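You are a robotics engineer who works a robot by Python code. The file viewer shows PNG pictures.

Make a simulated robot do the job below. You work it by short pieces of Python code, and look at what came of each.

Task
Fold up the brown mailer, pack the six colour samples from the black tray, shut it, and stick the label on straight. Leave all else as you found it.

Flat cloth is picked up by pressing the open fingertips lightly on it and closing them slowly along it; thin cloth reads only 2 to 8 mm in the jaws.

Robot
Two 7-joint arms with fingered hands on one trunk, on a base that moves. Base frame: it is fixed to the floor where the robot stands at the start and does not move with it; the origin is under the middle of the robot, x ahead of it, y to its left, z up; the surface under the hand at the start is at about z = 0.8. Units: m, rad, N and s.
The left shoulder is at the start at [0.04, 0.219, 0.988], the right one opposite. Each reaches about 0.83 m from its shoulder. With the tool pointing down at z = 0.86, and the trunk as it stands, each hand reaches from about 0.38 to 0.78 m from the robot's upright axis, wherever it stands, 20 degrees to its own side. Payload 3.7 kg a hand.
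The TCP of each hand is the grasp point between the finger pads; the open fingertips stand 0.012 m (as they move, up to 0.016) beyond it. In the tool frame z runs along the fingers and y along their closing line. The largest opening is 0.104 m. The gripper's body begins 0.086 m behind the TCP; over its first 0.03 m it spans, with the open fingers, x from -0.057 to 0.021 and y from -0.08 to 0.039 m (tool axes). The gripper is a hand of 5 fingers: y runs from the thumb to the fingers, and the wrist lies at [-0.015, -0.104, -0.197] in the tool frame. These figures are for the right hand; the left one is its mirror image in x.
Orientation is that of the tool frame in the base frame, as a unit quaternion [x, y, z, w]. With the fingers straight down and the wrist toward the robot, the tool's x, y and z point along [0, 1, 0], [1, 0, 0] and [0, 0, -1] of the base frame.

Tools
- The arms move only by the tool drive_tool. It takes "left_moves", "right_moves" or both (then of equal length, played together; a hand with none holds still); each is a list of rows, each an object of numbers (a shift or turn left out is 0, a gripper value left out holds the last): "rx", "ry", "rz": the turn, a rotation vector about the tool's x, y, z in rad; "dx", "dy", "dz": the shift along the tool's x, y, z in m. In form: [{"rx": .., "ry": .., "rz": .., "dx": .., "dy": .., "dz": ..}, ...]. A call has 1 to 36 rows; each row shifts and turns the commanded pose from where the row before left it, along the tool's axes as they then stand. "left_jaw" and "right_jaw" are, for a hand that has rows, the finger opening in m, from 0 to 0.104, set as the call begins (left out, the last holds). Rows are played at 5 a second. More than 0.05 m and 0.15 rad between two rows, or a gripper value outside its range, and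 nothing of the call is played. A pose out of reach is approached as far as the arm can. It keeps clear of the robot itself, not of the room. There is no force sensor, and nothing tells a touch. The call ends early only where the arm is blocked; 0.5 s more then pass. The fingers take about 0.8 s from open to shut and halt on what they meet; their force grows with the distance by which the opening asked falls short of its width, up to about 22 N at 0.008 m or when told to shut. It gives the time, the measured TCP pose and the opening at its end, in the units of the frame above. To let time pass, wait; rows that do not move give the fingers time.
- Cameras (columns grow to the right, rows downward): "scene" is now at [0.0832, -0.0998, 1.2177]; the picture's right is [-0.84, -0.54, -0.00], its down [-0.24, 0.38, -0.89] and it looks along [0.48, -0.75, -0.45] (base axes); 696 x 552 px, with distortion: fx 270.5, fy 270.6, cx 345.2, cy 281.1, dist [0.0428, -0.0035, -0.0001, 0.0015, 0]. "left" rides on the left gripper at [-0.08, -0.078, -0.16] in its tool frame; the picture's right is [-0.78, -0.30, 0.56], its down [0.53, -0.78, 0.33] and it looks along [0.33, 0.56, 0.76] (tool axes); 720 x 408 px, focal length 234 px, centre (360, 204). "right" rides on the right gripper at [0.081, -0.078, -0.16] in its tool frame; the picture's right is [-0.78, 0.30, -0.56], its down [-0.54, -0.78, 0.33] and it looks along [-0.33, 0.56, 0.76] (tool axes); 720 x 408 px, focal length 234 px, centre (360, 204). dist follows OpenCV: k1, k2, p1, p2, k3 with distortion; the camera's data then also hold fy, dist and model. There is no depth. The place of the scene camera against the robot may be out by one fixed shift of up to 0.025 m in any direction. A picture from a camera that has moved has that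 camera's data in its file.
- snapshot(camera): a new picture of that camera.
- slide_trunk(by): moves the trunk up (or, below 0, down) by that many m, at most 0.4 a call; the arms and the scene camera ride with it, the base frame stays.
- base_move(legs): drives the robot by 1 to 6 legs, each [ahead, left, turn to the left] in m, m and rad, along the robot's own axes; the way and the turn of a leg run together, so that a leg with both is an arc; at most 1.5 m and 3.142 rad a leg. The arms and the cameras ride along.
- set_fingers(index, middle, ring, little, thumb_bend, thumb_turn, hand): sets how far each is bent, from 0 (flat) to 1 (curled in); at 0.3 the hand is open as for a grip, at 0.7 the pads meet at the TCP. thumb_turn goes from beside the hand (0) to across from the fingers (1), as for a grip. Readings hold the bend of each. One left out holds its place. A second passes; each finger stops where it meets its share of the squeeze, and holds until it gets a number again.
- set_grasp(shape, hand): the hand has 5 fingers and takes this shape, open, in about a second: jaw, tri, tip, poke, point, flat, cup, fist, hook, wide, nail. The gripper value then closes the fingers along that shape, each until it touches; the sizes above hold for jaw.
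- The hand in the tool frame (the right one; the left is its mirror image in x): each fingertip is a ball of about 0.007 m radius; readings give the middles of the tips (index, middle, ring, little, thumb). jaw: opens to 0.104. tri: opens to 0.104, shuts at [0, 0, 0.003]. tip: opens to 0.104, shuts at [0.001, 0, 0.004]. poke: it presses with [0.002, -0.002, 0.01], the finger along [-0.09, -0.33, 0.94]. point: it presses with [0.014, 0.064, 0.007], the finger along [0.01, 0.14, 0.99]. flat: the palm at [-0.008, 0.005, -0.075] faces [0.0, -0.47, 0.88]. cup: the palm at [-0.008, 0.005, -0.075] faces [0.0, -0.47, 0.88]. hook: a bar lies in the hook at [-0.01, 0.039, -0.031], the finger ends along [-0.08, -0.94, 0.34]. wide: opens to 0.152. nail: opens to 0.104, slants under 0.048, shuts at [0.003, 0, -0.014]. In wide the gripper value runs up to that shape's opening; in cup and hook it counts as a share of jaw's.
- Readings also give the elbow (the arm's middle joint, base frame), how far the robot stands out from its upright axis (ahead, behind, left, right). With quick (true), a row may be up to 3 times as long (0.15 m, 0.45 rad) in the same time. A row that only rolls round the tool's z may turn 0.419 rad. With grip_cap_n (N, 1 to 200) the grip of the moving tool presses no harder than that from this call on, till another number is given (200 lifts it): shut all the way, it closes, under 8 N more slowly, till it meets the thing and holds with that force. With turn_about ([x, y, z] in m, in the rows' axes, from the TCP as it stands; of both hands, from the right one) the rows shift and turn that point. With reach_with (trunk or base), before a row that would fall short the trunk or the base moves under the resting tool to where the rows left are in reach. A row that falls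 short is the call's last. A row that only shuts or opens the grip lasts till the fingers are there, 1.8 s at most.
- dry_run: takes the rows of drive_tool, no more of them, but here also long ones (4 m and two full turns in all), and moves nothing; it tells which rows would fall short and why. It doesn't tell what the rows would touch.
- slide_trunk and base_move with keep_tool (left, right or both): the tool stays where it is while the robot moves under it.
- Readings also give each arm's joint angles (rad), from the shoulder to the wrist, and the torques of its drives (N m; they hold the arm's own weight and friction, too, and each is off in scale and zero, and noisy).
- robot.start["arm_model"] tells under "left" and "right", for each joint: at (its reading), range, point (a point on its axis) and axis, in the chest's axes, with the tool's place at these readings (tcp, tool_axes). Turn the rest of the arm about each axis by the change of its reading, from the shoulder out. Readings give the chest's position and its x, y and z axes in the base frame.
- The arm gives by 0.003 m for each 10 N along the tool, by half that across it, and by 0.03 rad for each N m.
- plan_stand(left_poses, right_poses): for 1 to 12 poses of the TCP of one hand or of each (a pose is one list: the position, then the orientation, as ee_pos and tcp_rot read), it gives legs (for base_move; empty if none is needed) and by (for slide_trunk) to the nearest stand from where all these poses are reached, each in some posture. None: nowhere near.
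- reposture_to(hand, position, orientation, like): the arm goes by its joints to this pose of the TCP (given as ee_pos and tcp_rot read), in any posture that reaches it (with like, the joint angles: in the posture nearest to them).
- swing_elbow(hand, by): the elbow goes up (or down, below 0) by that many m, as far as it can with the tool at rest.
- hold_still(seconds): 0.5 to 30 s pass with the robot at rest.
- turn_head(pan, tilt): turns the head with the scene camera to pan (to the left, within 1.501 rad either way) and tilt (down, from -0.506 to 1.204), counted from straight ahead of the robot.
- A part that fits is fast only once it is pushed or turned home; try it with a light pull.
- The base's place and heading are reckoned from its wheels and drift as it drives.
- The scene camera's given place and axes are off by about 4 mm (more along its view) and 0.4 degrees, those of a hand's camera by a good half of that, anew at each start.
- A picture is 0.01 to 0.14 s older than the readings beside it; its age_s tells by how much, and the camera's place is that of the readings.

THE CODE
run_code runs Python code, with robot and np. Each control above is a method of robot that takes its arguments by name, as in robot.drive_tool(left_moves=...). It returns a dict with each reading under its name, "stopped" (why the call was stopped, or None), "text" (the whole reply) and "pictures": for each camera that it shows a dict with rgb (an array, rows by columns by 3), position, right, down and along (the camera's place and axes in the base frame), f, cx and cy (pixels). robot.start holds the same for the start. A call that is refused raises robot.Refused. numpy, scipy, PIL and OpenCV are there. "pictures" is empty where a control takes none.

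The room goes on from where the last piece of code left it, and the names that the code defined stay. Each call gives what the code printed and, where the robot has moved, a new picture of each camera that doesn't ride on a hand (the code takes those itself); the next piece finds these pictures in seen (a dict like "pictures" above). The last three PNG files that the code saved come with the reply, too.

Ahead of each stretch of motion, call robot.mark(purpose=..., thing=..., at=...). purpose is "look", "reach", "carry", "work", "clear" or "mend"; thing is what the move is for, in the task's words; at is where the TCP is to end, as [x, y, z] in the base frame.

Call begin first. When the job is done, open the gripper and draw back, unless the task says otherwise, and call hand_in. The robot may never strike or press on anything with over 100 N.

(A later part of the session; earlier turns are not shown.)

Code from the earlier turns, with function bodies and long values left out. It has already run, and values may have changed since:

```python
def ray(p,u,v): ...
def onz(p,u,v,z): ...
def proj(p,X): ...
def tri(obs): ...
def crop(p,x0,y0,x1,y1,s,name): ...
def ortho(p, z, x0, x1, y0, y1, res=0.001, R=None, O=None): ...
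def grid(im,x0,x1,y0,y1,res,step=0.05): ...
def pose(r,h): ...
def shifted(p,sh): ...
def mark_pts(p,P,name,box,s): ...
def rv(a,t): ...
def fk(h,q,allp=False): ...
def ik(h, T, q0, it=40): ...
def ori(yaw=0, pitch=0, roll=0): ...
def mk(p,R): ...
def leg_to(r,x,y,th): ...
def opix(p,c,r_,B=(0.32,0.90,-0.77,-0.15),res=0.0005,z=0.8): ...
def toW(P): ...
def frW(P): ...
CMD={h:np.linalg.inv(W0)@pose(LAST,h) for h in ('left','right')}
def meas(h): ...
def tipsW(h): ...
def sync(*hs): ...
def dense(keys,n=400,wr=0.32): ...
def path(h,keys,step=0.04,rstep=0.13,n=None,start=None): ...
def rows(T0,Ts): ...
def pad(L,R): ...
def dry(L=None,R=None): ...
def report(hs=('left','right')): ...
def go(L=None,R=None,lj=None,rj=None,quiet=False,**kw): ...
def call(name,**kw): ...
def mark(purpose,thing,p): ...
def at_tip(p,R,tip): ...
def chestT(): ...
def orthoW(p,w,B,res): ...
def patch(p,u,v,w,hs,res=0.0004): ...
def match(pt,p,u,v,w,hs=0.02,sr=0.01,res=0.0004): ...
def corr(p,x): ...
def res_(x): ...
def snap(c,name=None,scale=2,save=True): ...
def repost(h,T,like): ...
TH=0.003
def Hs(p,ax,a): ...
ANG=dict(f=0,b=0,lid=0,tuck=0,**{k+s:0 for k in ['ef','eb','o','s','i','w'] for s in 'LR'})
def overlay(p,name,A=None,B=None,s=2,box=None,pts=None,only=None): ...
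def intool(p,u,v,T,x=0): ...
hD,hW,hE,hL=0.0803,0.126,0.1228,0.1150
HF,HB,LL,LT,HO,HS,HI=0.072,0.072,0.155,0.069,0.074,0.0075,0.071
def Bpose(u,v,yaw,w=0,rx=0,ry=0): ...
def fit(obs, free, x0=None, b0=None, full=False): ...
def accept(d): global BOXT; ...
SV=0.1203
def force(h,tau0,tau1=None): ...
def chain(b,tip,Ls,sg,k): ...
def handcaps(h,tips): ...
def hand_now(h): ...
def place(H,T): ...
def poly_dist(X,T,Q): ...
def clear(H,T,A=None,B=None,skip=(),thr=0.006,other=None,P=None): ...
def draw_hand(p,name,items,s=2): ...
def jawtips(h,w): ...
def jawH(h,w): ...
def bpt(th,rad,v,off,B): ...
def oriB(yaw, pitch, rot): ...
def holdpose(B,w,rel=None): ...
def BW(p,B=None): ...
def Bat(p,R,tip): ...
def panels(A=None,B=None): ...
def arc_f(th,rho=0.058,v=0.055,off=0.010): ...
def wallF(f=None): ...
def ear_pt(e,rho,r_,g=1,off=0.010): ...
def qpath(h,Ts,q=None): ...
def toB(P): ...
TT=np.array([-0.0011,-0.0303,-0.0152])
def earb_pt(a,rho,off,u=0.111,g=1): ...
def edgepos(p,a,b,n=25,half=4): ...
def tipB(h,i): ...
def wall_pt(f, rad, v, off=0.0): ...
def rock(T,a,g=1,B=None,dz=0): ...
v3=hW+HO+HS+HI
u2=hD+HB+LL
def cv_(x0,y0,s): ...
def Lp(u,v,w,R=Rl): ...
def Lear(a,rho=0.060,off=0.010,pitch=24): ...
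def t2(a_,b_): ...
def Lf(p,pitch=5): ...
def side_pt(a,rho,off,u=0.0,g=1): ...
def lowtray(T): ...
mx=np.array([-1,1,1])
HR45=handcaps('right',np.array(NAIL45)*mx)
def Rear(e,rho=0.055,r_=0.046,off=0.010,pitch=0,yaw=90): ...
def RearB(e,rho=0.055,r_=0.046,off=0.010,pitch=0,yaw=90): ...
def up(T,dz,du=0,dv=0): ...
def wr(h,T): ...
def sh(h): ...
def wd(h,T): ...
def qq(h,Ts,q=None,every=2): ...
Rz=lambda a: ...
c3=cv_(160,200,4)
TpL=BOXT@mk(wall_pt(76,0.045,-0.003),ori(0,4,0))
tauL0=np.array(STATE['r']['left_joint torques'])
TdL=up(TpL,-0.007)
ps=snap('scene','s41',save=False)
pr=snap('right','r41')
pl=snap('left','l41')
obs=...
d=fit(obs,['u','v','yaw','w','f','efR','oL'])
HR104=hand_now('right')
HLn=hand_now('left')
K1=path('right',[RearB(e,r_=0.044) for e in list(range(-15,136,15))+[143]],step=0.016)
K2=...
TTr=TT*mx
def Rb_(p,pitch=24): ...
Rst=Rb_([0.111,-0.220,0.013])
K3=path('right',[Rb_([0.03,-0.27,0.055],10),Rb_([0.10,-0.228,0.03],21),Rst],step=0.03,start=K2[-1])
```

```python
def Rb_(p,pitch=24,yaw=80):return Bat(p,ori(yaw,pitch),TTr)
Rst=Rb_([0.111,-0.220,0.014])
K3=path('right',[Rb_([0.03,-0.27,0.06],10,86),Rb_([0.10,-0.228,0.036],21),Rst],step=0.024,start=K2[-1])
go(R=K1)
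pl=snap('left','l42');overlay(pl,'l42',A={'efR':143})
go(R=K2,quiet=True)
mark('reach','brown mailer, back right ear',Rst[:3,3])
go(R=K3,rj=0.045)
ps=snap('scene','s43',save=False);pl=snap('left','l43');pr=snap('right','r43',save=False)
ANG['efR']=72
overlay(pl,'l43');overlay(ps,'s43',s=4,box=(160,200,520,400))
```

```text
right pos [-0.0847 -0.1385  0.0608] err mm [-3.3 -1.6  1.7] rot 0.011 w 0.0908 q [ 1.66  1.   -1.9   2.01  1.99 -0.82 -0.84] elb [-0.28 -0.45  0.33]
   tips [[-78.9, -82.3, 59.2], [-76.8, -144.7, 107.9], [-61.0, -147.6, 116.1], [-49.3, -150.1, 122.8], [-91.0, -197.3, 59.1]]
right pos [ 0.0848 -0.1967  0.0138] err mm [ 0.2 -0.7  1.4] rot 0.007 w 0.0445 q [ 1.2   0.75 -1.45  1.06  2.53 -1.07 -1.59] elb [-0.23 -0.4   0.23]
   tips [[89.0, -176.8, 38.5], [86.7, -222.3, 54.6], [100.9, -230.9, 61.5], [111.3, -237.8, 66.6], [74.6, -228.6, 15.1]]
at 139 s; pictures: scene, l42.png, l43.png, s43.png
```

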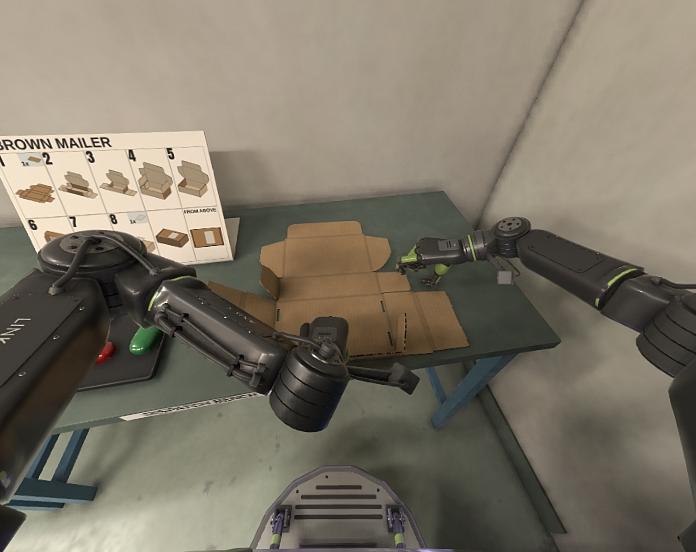

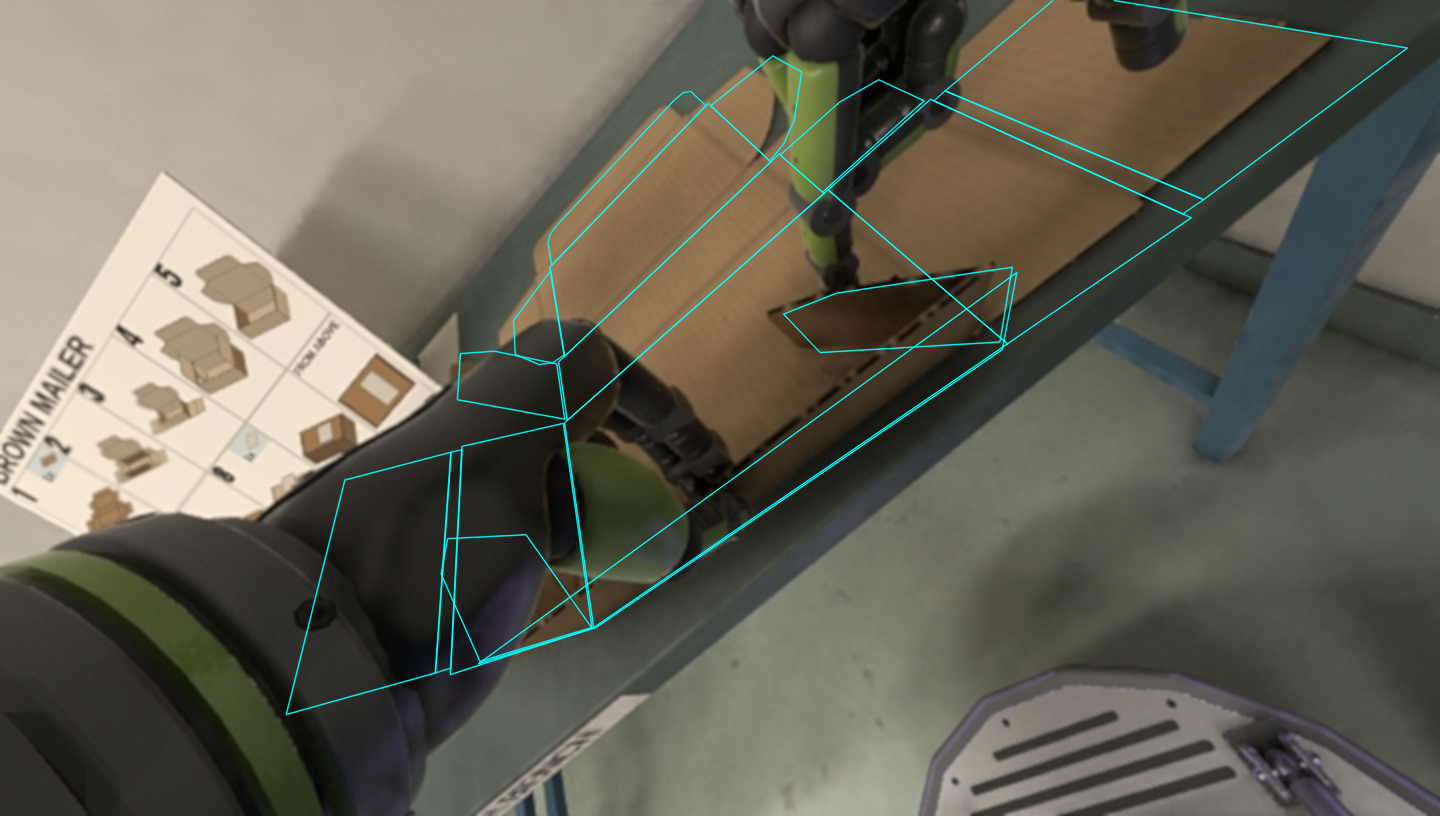

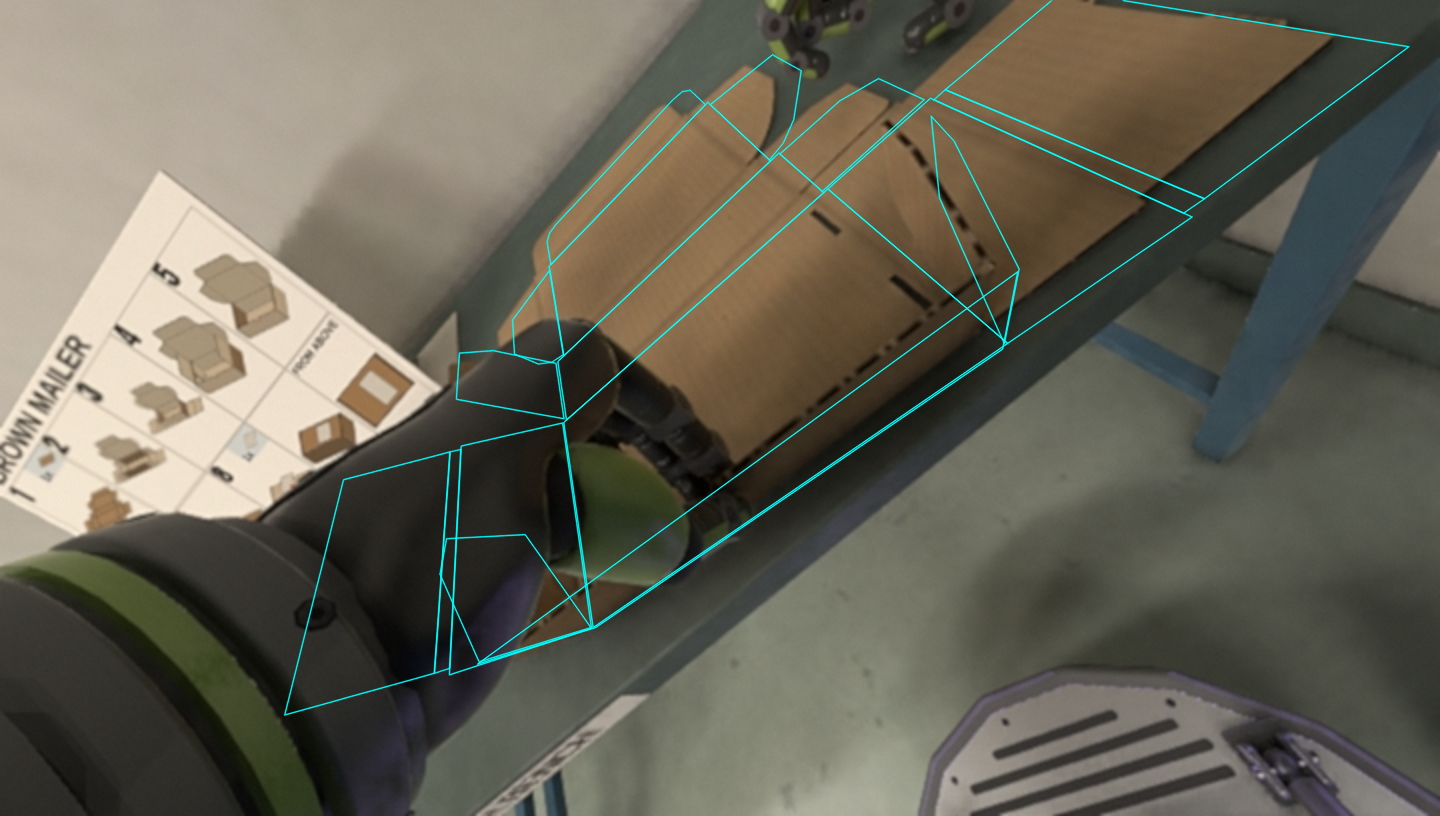

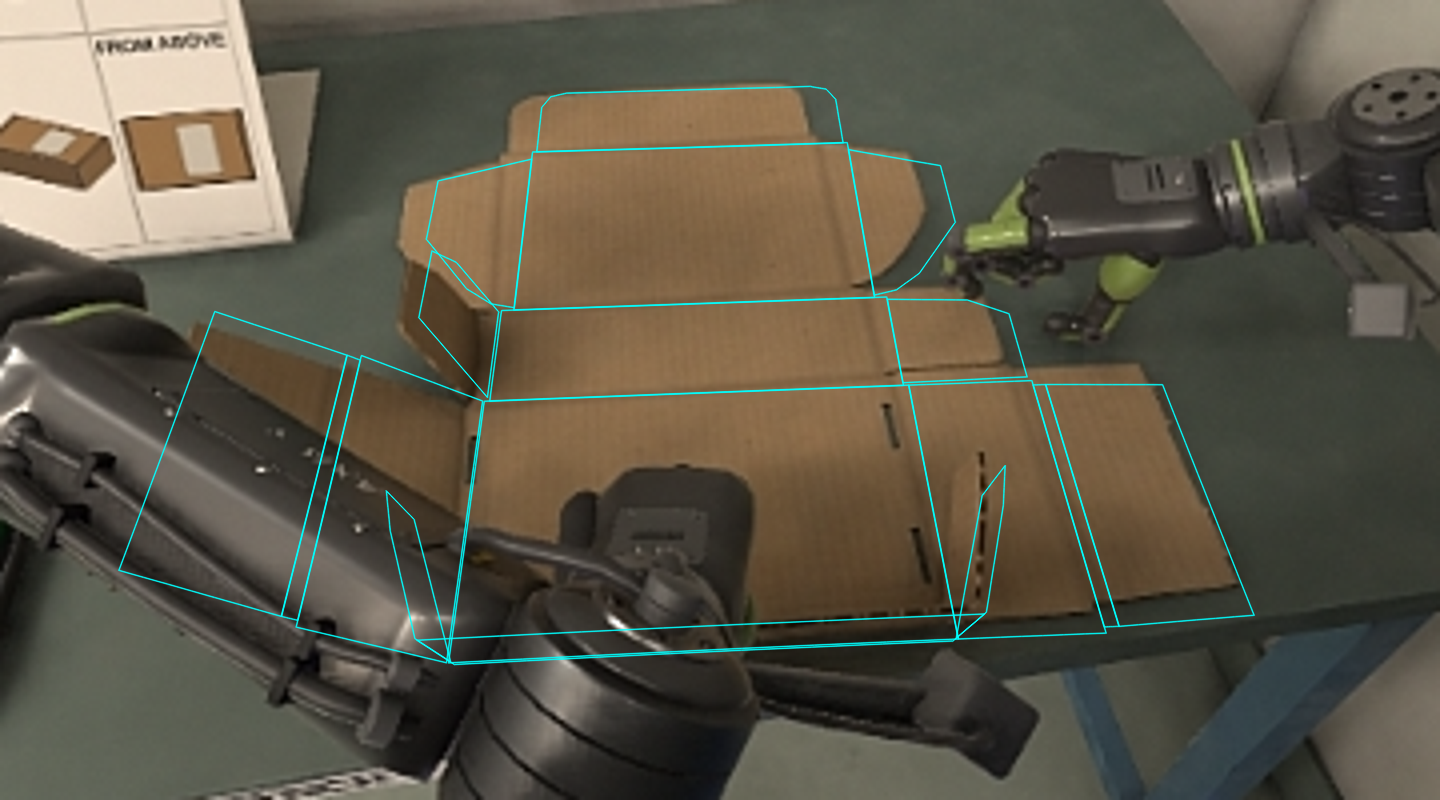

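```python
accept({'u':-0.0115,'v':0.006,'yaw':-3.0})
TgL=up(TpL,0.001);TgL[:3,:3]=Rz(-2.5)@TgL[:3,:3]
TrL=up(rock(TgL,9,g=-1),0.002)
Lk=[up(TpL,0.0)]+path('left',[TrL],n=4,start=TpL)
dry(Lk)
mark('work','brown mailer',TrL[:3,3])
go(L=Lk)
ps=snap('scene','s44',save=False);pl=snap('left','l44');pr=snap('right','r44')
crop(ps,160,200,520,400,4,'a')
```

```text
every row is in reach
left fingertips at the last pose, as now bent (base frame): [[0.286, -0.526, 0.866], [0.292, -0.512, 0.864], [0.297, -0.496, 0.864], [0.305, -0.482, 0.874], [0.276, -0.518, 0.864]]
left pos [-0.1037  0.0152  0.0653] err mm [-0.5 -3.3 -1.3] rot 0.009 w 0.0002 q [ 1.4   0.41 -1.75  2.45  0.53 -1.71  2.  ] elb [-0.06  0.33  0.26]
   tips [[-98.4, 10.6, 63.7], [-97.0, 24.5, 60.6], [-97.9, 41.2, 60.4], [-92.3, 57.9, 70.1], [-110.9, 15.6, 62.5]]
at 140 s; pictures: scene, l44.png, r44.png, a.png
```

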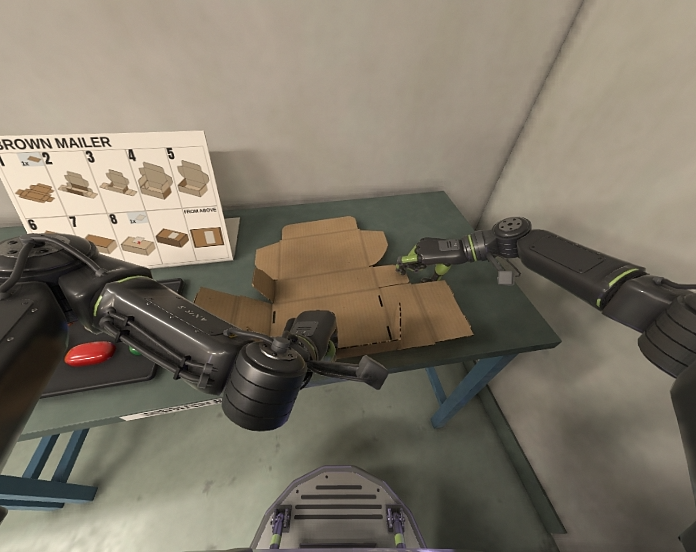

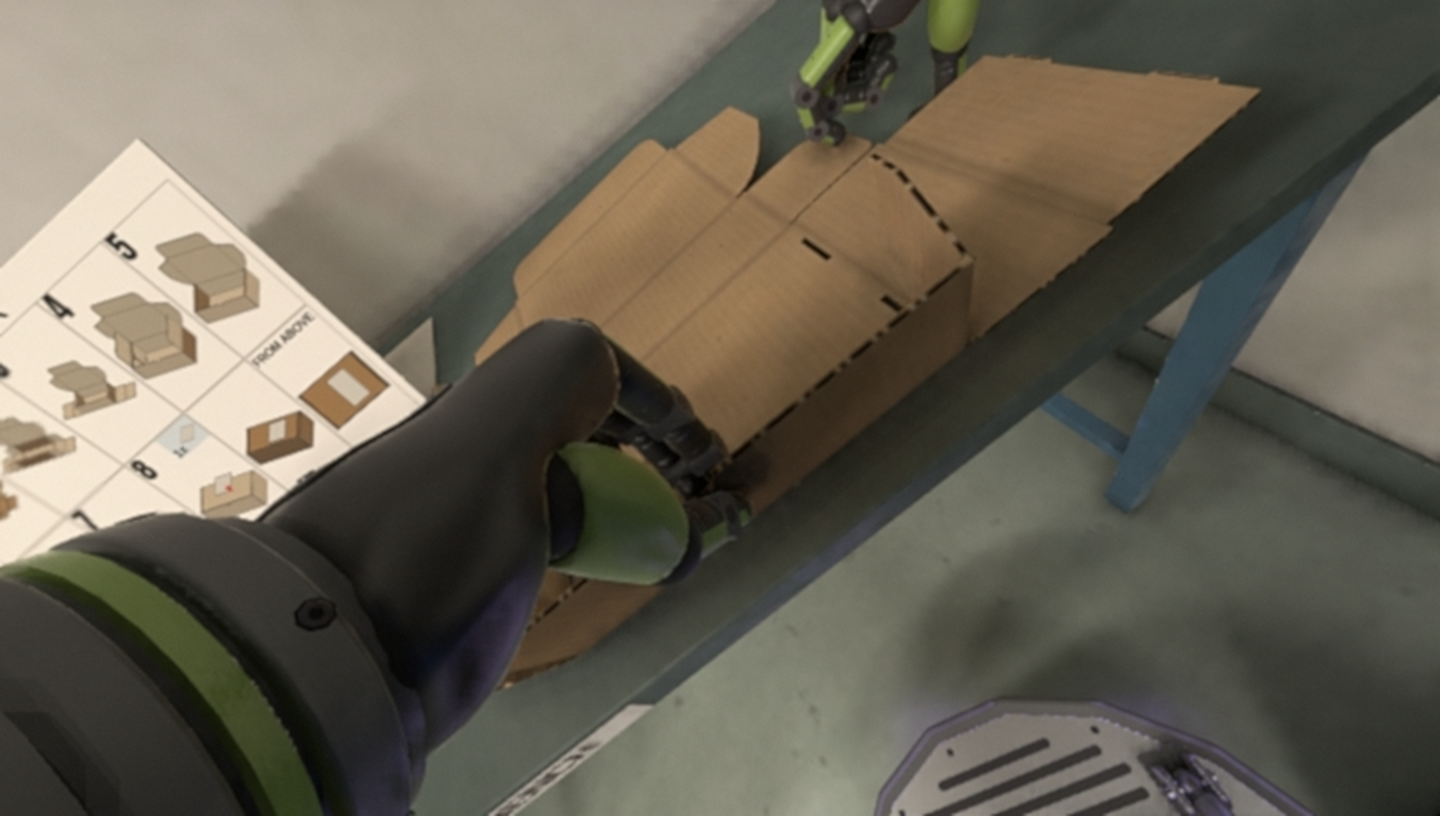

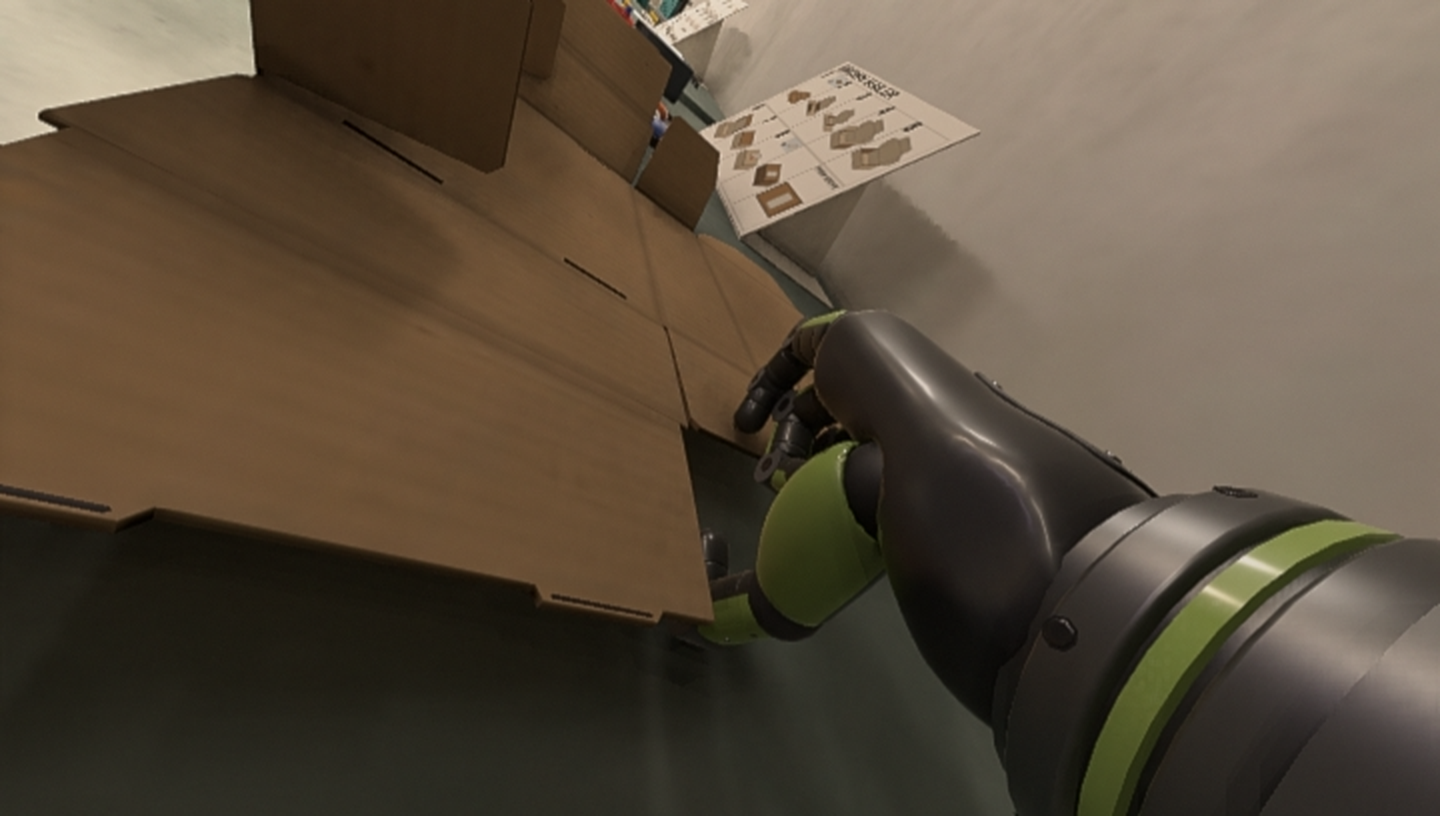

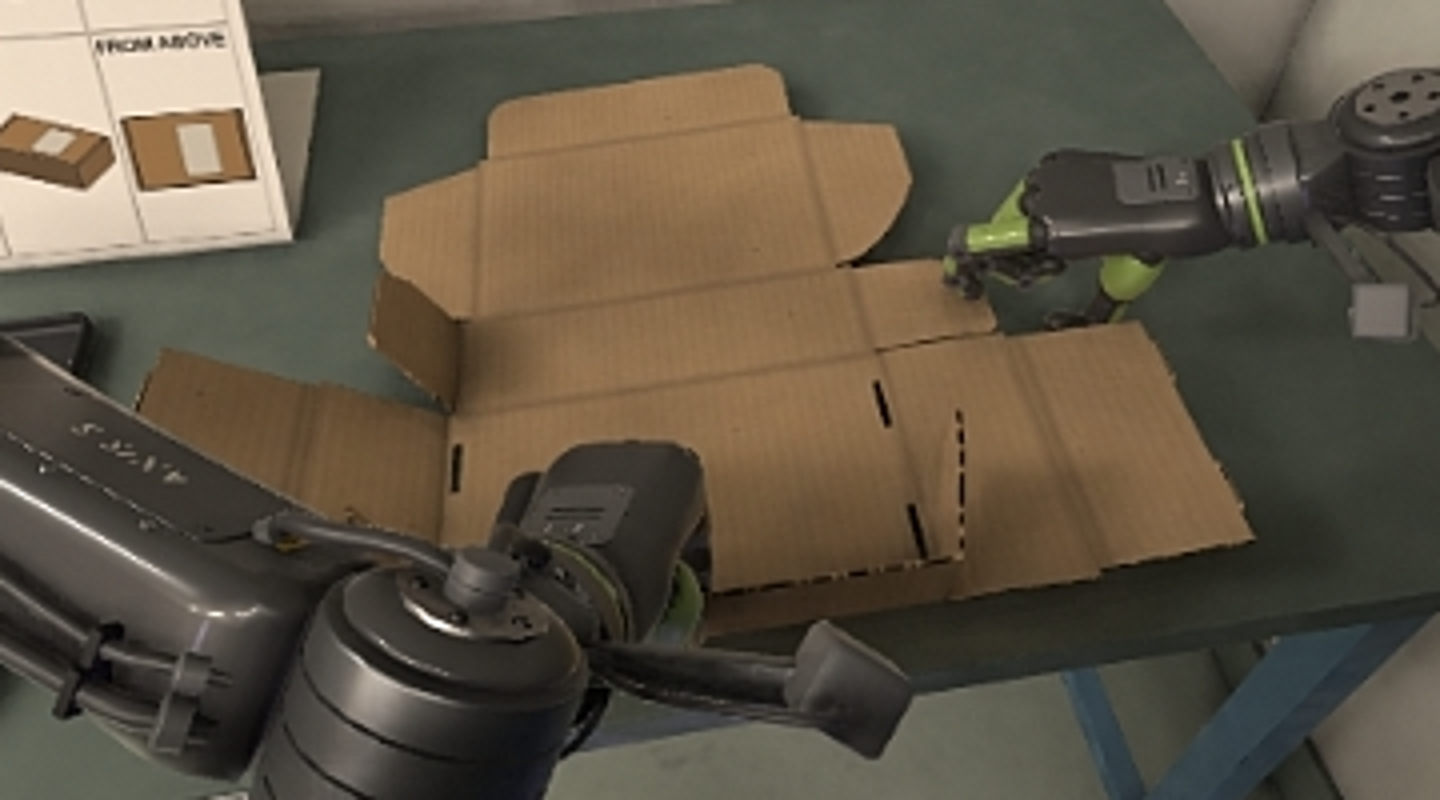

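```python
obs=[('l44','base',(0.0585,-SV,TH),805,240),('l44','base',(0.0265,-SV,TH),829,257),('l44','base',(-0.0265,-SV,TH),884,298),('l44','iR',(0.0737,-v3),983,57),('l44','iR',(-0.0737,-v3),1260,90),('l44','oR',(-hD,-hW-HO),1113,229),('l44','f',(-hD-HF,-hE),970,260),
('r44','iR',(0.0737,-v3),713,622),('r44','oR',(-hD,-hW-HO),40,114),('r44','base',(0.0585,-SV,TH),626,297),('r44','base',(0.0265,-SV,TH),565,260),('r44','base',(-0.0265,-SV,TH),441,182),('r44','base',(-0.0585,-SV,TH),344,122),('r44','ebR',(hD+0.003,-hE-0.075),691,424),
('s44','base',(0.0585,-SV,TH),*c3(877,381)),('s44','base',(0.0265,-SV,TH),*c3(888,426)),('s44','base',(-0.0265,-SV,TH),*c3(911,505)),('s44','iR',(0.0737,-v3),*c3(1141,322)),('s44','iR',(-0.0737,-v3),*c3(1254,540)),('s44','iL',(0.0737,v3),*c3(162,349)),('s44','ebR',(hD+0.003,-hE-0.075),*c3(997,329)),('s44','base',(0.0585,SV,TH),*c3(457,444)),('s44','base',(0.0265,SV,TH),*c3(456,492)),('s44','lid',(u2,0.112),*c3(488,160)),('s44','lid',(u2,-0.112),*c3(791,115))]
d=fit(obs,['u','v','yaw','w','rx','ry','f','oR','oL','b'])
Bt=Bpose(**{k:d[k] for k in ['u','v','yaw','w','rx','ry']});At={k:d[k] for k in ['oL','oR','b','f']}
P=panels(At,Bt)
for n in ['base','ebR','iR']:print(n,np.round(P[n][1]*1e3).tolist())
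HR45=hand_now('right');print(clear(HR45,meas('right'),A=At,B=Bt,thr=0.015),tipsW('right')[4])
```

```text
{'u': -0.0149, 'v': 0.0138, 'yaw': -1.2814, 'w': 0.015, 'rx': -5.5662, 'ry': 2.2082, 'f': 76.2852, 'oR': -0.2451, 'oL': 38.8911, 'b': 1.7585} res [-1.   0.1  0.4  1.2  0.3  0.3  0.1  0.9  0.1  1.8  0.3  0.5 -0.2  0.3
  1.  -0.  -0.1 -0.8  0.8  1.4  0.8  0.8 -0.8 -0.1 -1.8 -1.2  0.9  1.7
 -0.3 -1.2  0.  -1.4 -0.1 -1.1 -1.1 -1.3 -0.6 -1.4  0.3  0.1  0.1 -0.9
  0.2 -0.2 -0.4 -0.5 -0.5  0.4  0.5 -0.2]
base [[-97.0, -110.0, 32.0], [63.0, -113.0, 26.0], [68.0, 138.0, 1.0], [-93.0, 141.0, 7.0]]
ebR [[65.0, -110.0, 25.0], [65.0, -185.0, 33.0], [116.0, -186.0, 32.0], [129.0, -162.0, 30.0], [133.0, -111.0, 25.0]]
iR [[-96.0, -191.0, 39.0], [-94.0, -260.0, 45.0], [54.0, -263.0, 40.0], [58.0, -194.0, 33.0]]
{'i1-ebR': 11, 'i2-ebR': -1, 'm0-ebR': 12, 'm1-ebR': 11, 't0-iR': 6, 't1-iR': 0, 't1-table': 7, 't2-table': 8} [ 0.0744 -0.2288  0.0153]
at 140 s; pictures: none, as the robot has not moved
```

```python
accept({'u':-0.014,'v':0.0115,'yaw':-1.8,'f':75,'oL':39})
Ta=Rb_([0.108,-0.222,0.0185],24,76);Tb=Rb_([0.111,-hE-0.061,0.018],24,76)
for T in (Ta,Tb):print(clear(HR45,T,A=At,B=Bt,thr=0.008))
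Rr=path('right',[Ta,Tb],step=0.016)
TgL2=up(TpL,0.0,dv=0.002);TgL2[:3,:3]=TgL[:3,:3];TdL=up(TgL2,-0.007)
Lk=[CMD['left']]*len(Rr)+path('left',[TgL2],n=3)+[TdL]
dry(Lk,Rr)
mark('reach','brown mailer, back right ear',Tb[:3,3])
go(Lk,Rr)
ps=snap('scene','s45',save=False);pl=snap('left','l45');pr=snap('right','r45')
A={'ebR':22}
overlay(pl,'l45',A=A);overlay(pr,'r45',A=A);overlay(ps,'s45',A=A,s=4,box=(160,200,520,400))
```

```text
{'i2-ebR': 3, 'm1-ebR': 7}
{'i2-ebR': 6, 'm1-ebR': 7, 't1-ebR': 4, 't2-ebR': 5}
every row is in reach
left fingertips at the last pose, as now bent (base frame): [[0.286, -0.532, 0.836], [0.29, -0.519, 0.836], [0.294, -0.502, 0.839], [0.302, -0.49, 0.851], [0.275, -0.523, 0.836]]
right fingertips at the last pose, as now bent (base frame): [[0.451, -0.708, 0.846], [0.438, -0.751, 0.863], [0.449, -0.764, 0.869], [0.457, -0.773, 0.875], [0.424, -0.755, 0.823]]
left pos [-0.1052  0.0091  0.0439] err mm [-1.6 -2.6  6.6] rot 0.013 w 0.0002 q [ 1.4   0.28 -1.79  2.35  0.6  -1.8   1.96] elb [-0.05  0.29  0.26]
   tips [[-100.1, 3.6, 41.4], [-98.5, 19.0, 40.8], [-98.7, 35.4, 44.8], [-93.9, 50.5, 55.3], [-112.4, 9.9, 41.1]]
right pos [ 0.1007 -0.1429  0.0193] err mm [-0.8  0.5  2.9] rot 0.011 w 0.045 q [ 1.18  0.67 -1.4   1.1   2.43 -0.98 -1.48] elb [-0.22 -0.38  0.22]
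   tips [[105.0, -123.1, 44.1], [102.3, -168.6, 60.0], [116.4, -177.3, 66.9], [126.8, -184.4, 72.1], [90.2, -175.2, 20.9]]
at 143 s; pictures: scene, l45.png, r45.png, s45.png
```

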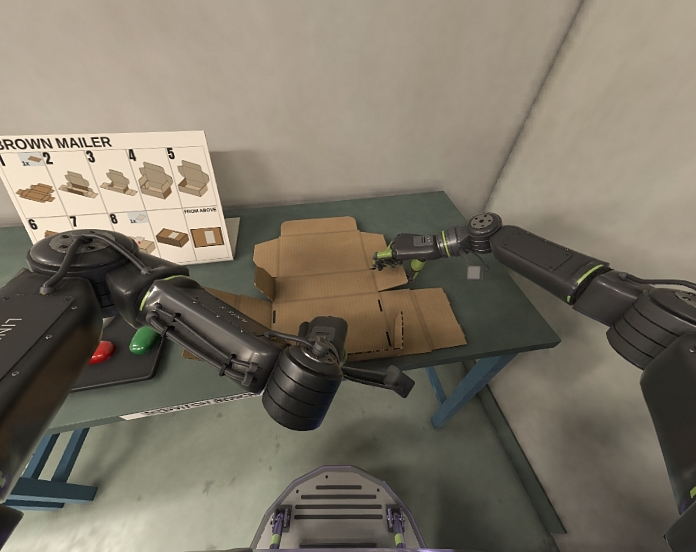

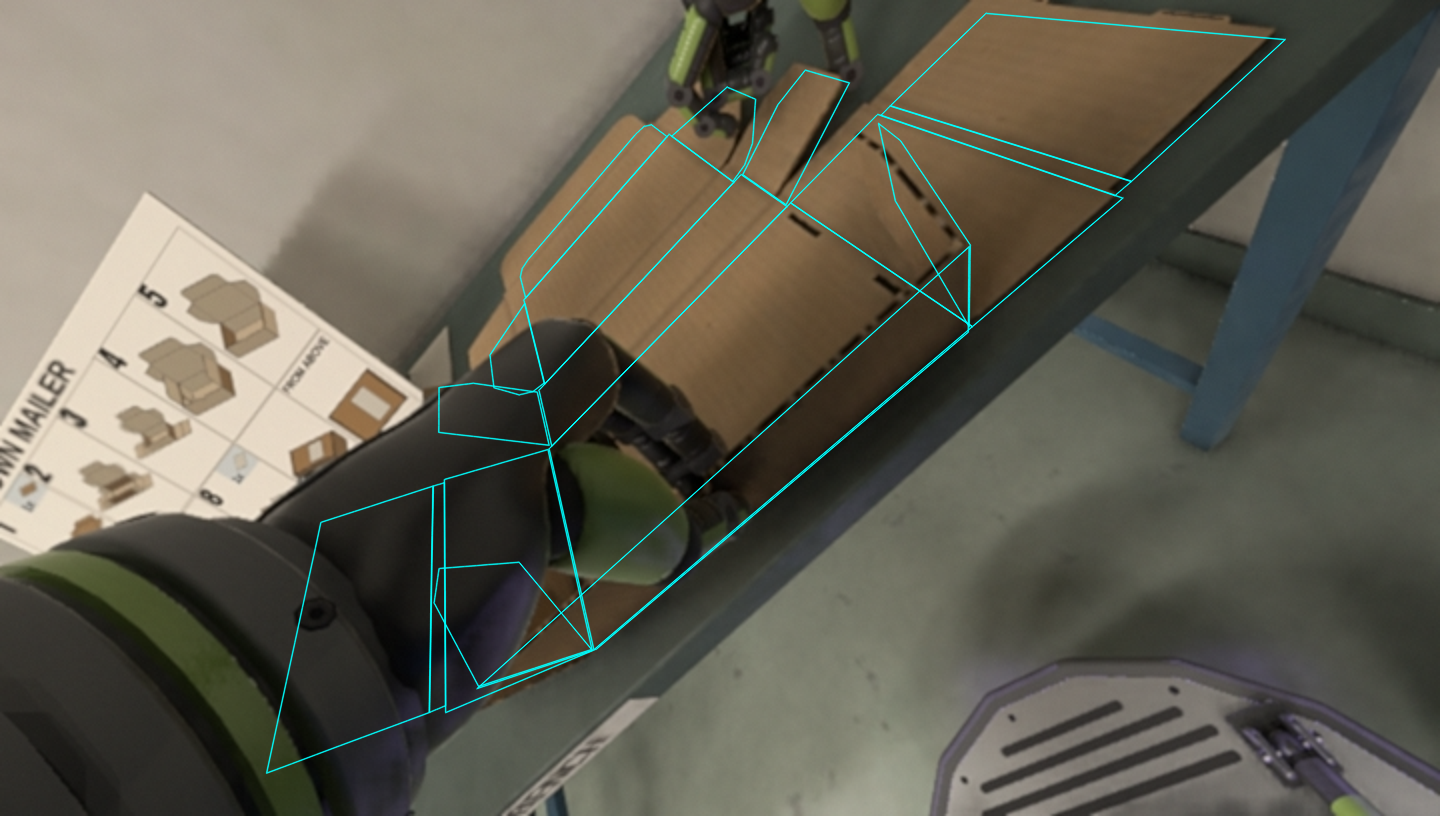

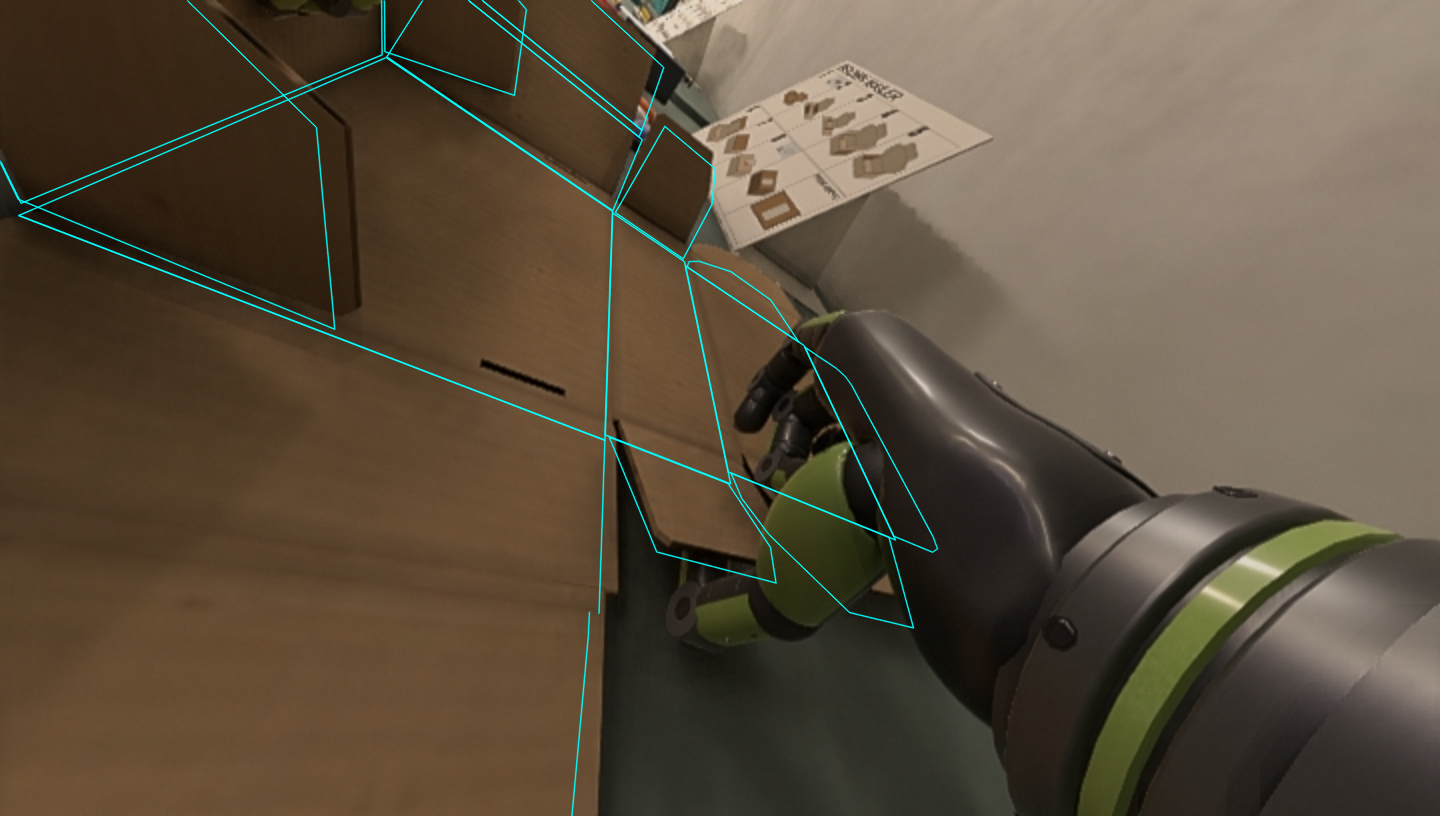

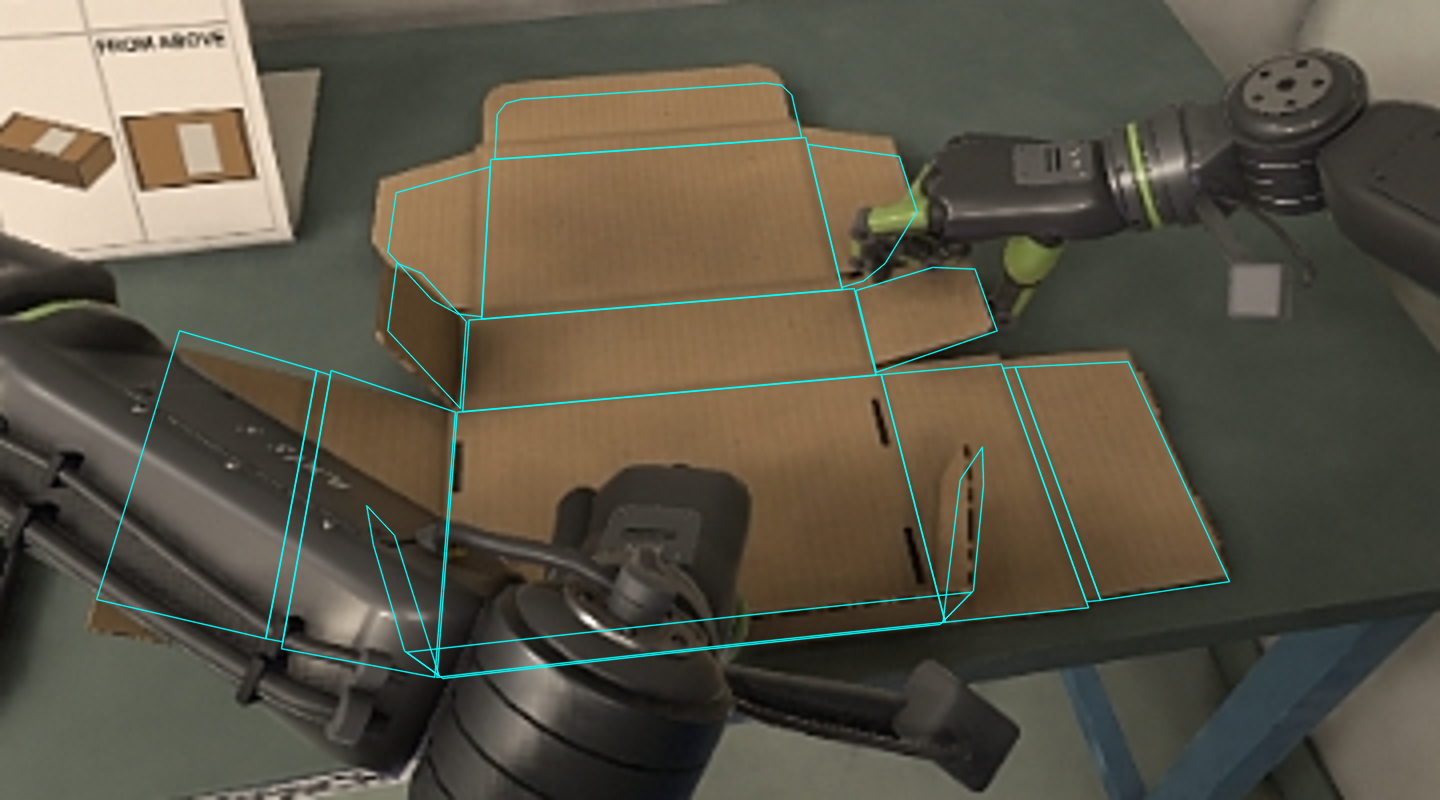

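```python
obs=[('l45','base',(0.0585,-SV,TH),791,216),('l45','base',(0.0265,-SV,TH),819,235),('l45','base',(-0.0265,-SV,TH),877,278),('l45','iR',(-0.0737,-v3),1273,30),('l45','f',(-hD-HF,-hE),966,248),
('r45','base',(0.0585,-SV,TH),564,393),('r45','base',(0.0265,-SV,TH),481,363),('r45','oR',(hD,-hW-HO),617,592),('r45','efR',(-hD-0.054,-hE-0.075),351,124),('r45','ebR',(hD+0.003,-hE-0.075),664,543),
('s45','base',(0.0585,-SV,TH),*c3(875,400)),('s45','base',(0.0265,-SV,TH),*c3(886,445)),('s45','base',(-0.0265,-SV,TH),*c3(907,528)),('s45','base',(-0.0585,-SV,TH),*c3(920,583)),('s45','iR',(0.0737,-v3),*c3(1129,351)),('s45','iR',(-0.0737,-v3),*c3(1232,578)),('s45','iL',(-0.0737,v3),*c3(88,630)),('s45','base',(0.0585,SV,TH),*c3(458,442)),('s45','base',(0.0265,SV,TH),*c3(456,492)),('s45','lid',(u2,0.112),*c3(483,144)),('s45','lid',(u2,-0.112),*c3(797,124))]
d=fit(obs,['u','v','yaw','w','rx','ry','f','oL','b','efR','ebR'],x0={'ebR':20})
```

```text
{'u': -0.016, 'v': 0.0131, 'yaw': -0.7695, 'w': 0.0018, 'rx': -0.8555, 'ry': -2.7966, 'f': 78.1264, 'oL': 38.5176, 'b': -0.838, 'efR': 77.7524, 'ebR': 17.4624} res [ 0.1 -0.6  0.7  0.2  1.4 -0.4  1.7  1.4 -0.6 -0.2  1.   0.5  1.1  0.4
 -0.4 -0.1 -0.1 -0.2 -0.9 -0.6 -0.1 -1.2  0.1 -0.9  0.2 -0.7  0.6 -0.6
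 -1.1 -0.9 -1.3 -1.2  0.2  0.1 -0.2  0.2 -0.2  0.  -0.6  1.4 -1.3 -0.8]
at 143 s; pictures: none, as the robot has not moved
```

```python
accept({'u':d['u'],'v':d['v'],'yaw':d['yaw'],'f':76,'efR':77,'oL':39})
def Rearb(a,rho=0.060,off=0.010,pitch=24,yaw=76): return Bat(earb_pt(a,rho,off,0.111,-1),ori(yaw,pitch),TTr)
K1=path('right',[Rearb(a) for a in range(40,131,10)],step=0.014)
for a in (60,100,130,145):print(clear(HR45,Rearb(a),A={'ebR':a},thr=0.006,other=(HLn,meas('left'))))
dry(R=K1)
mark('work','brown mailer, back right ear',Rearb(145)[:3,3])
go(R=K1)
ps=snap('scene','s46',save=False);pl=snap('left','l46');pr=snap('right','r46')
A={'ebR':130}
overlay(pl,'l46',A=A);overlay(pr,'r46',A=A);overlay(ps,'s46',A=A,s=4,box=(160,200,520,400))
```

```text
{'t2-ebR': 1}
{'t2-ebR': -1}
{'t2-ebR': -2}
{'t2-ebR': -3}
every row is in reach
right fingertips at the last pose, as now bent (base frame): [[0.477, -0.616, 0.88], [0.464, -0.659, 0.897], [0.475, -0.672, 0.903], [0.484, -0.681, 0.909], [0.45, -0.664, 0.857]]
right pos [ 0.1039 -0.0484  0.0566] err mm [ 0.5 -0.5  5.8] rot 0.008 w 0.0439 q [ 1.25  0.56 -1.43  1.25  2.31 -0.82 -1.23] elb [-0.19 -0.35  0.23]
   tips [[107.9, -28.4, 81.3], [105.9, -73.9, 97.4], [120.2, -82.3, 104.3], [130.7, -89.2, 109.5], [94.4, -80.7, 58.4]]
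at 145 s; pictures: scene, l46.png, r46.png, s46.png
```

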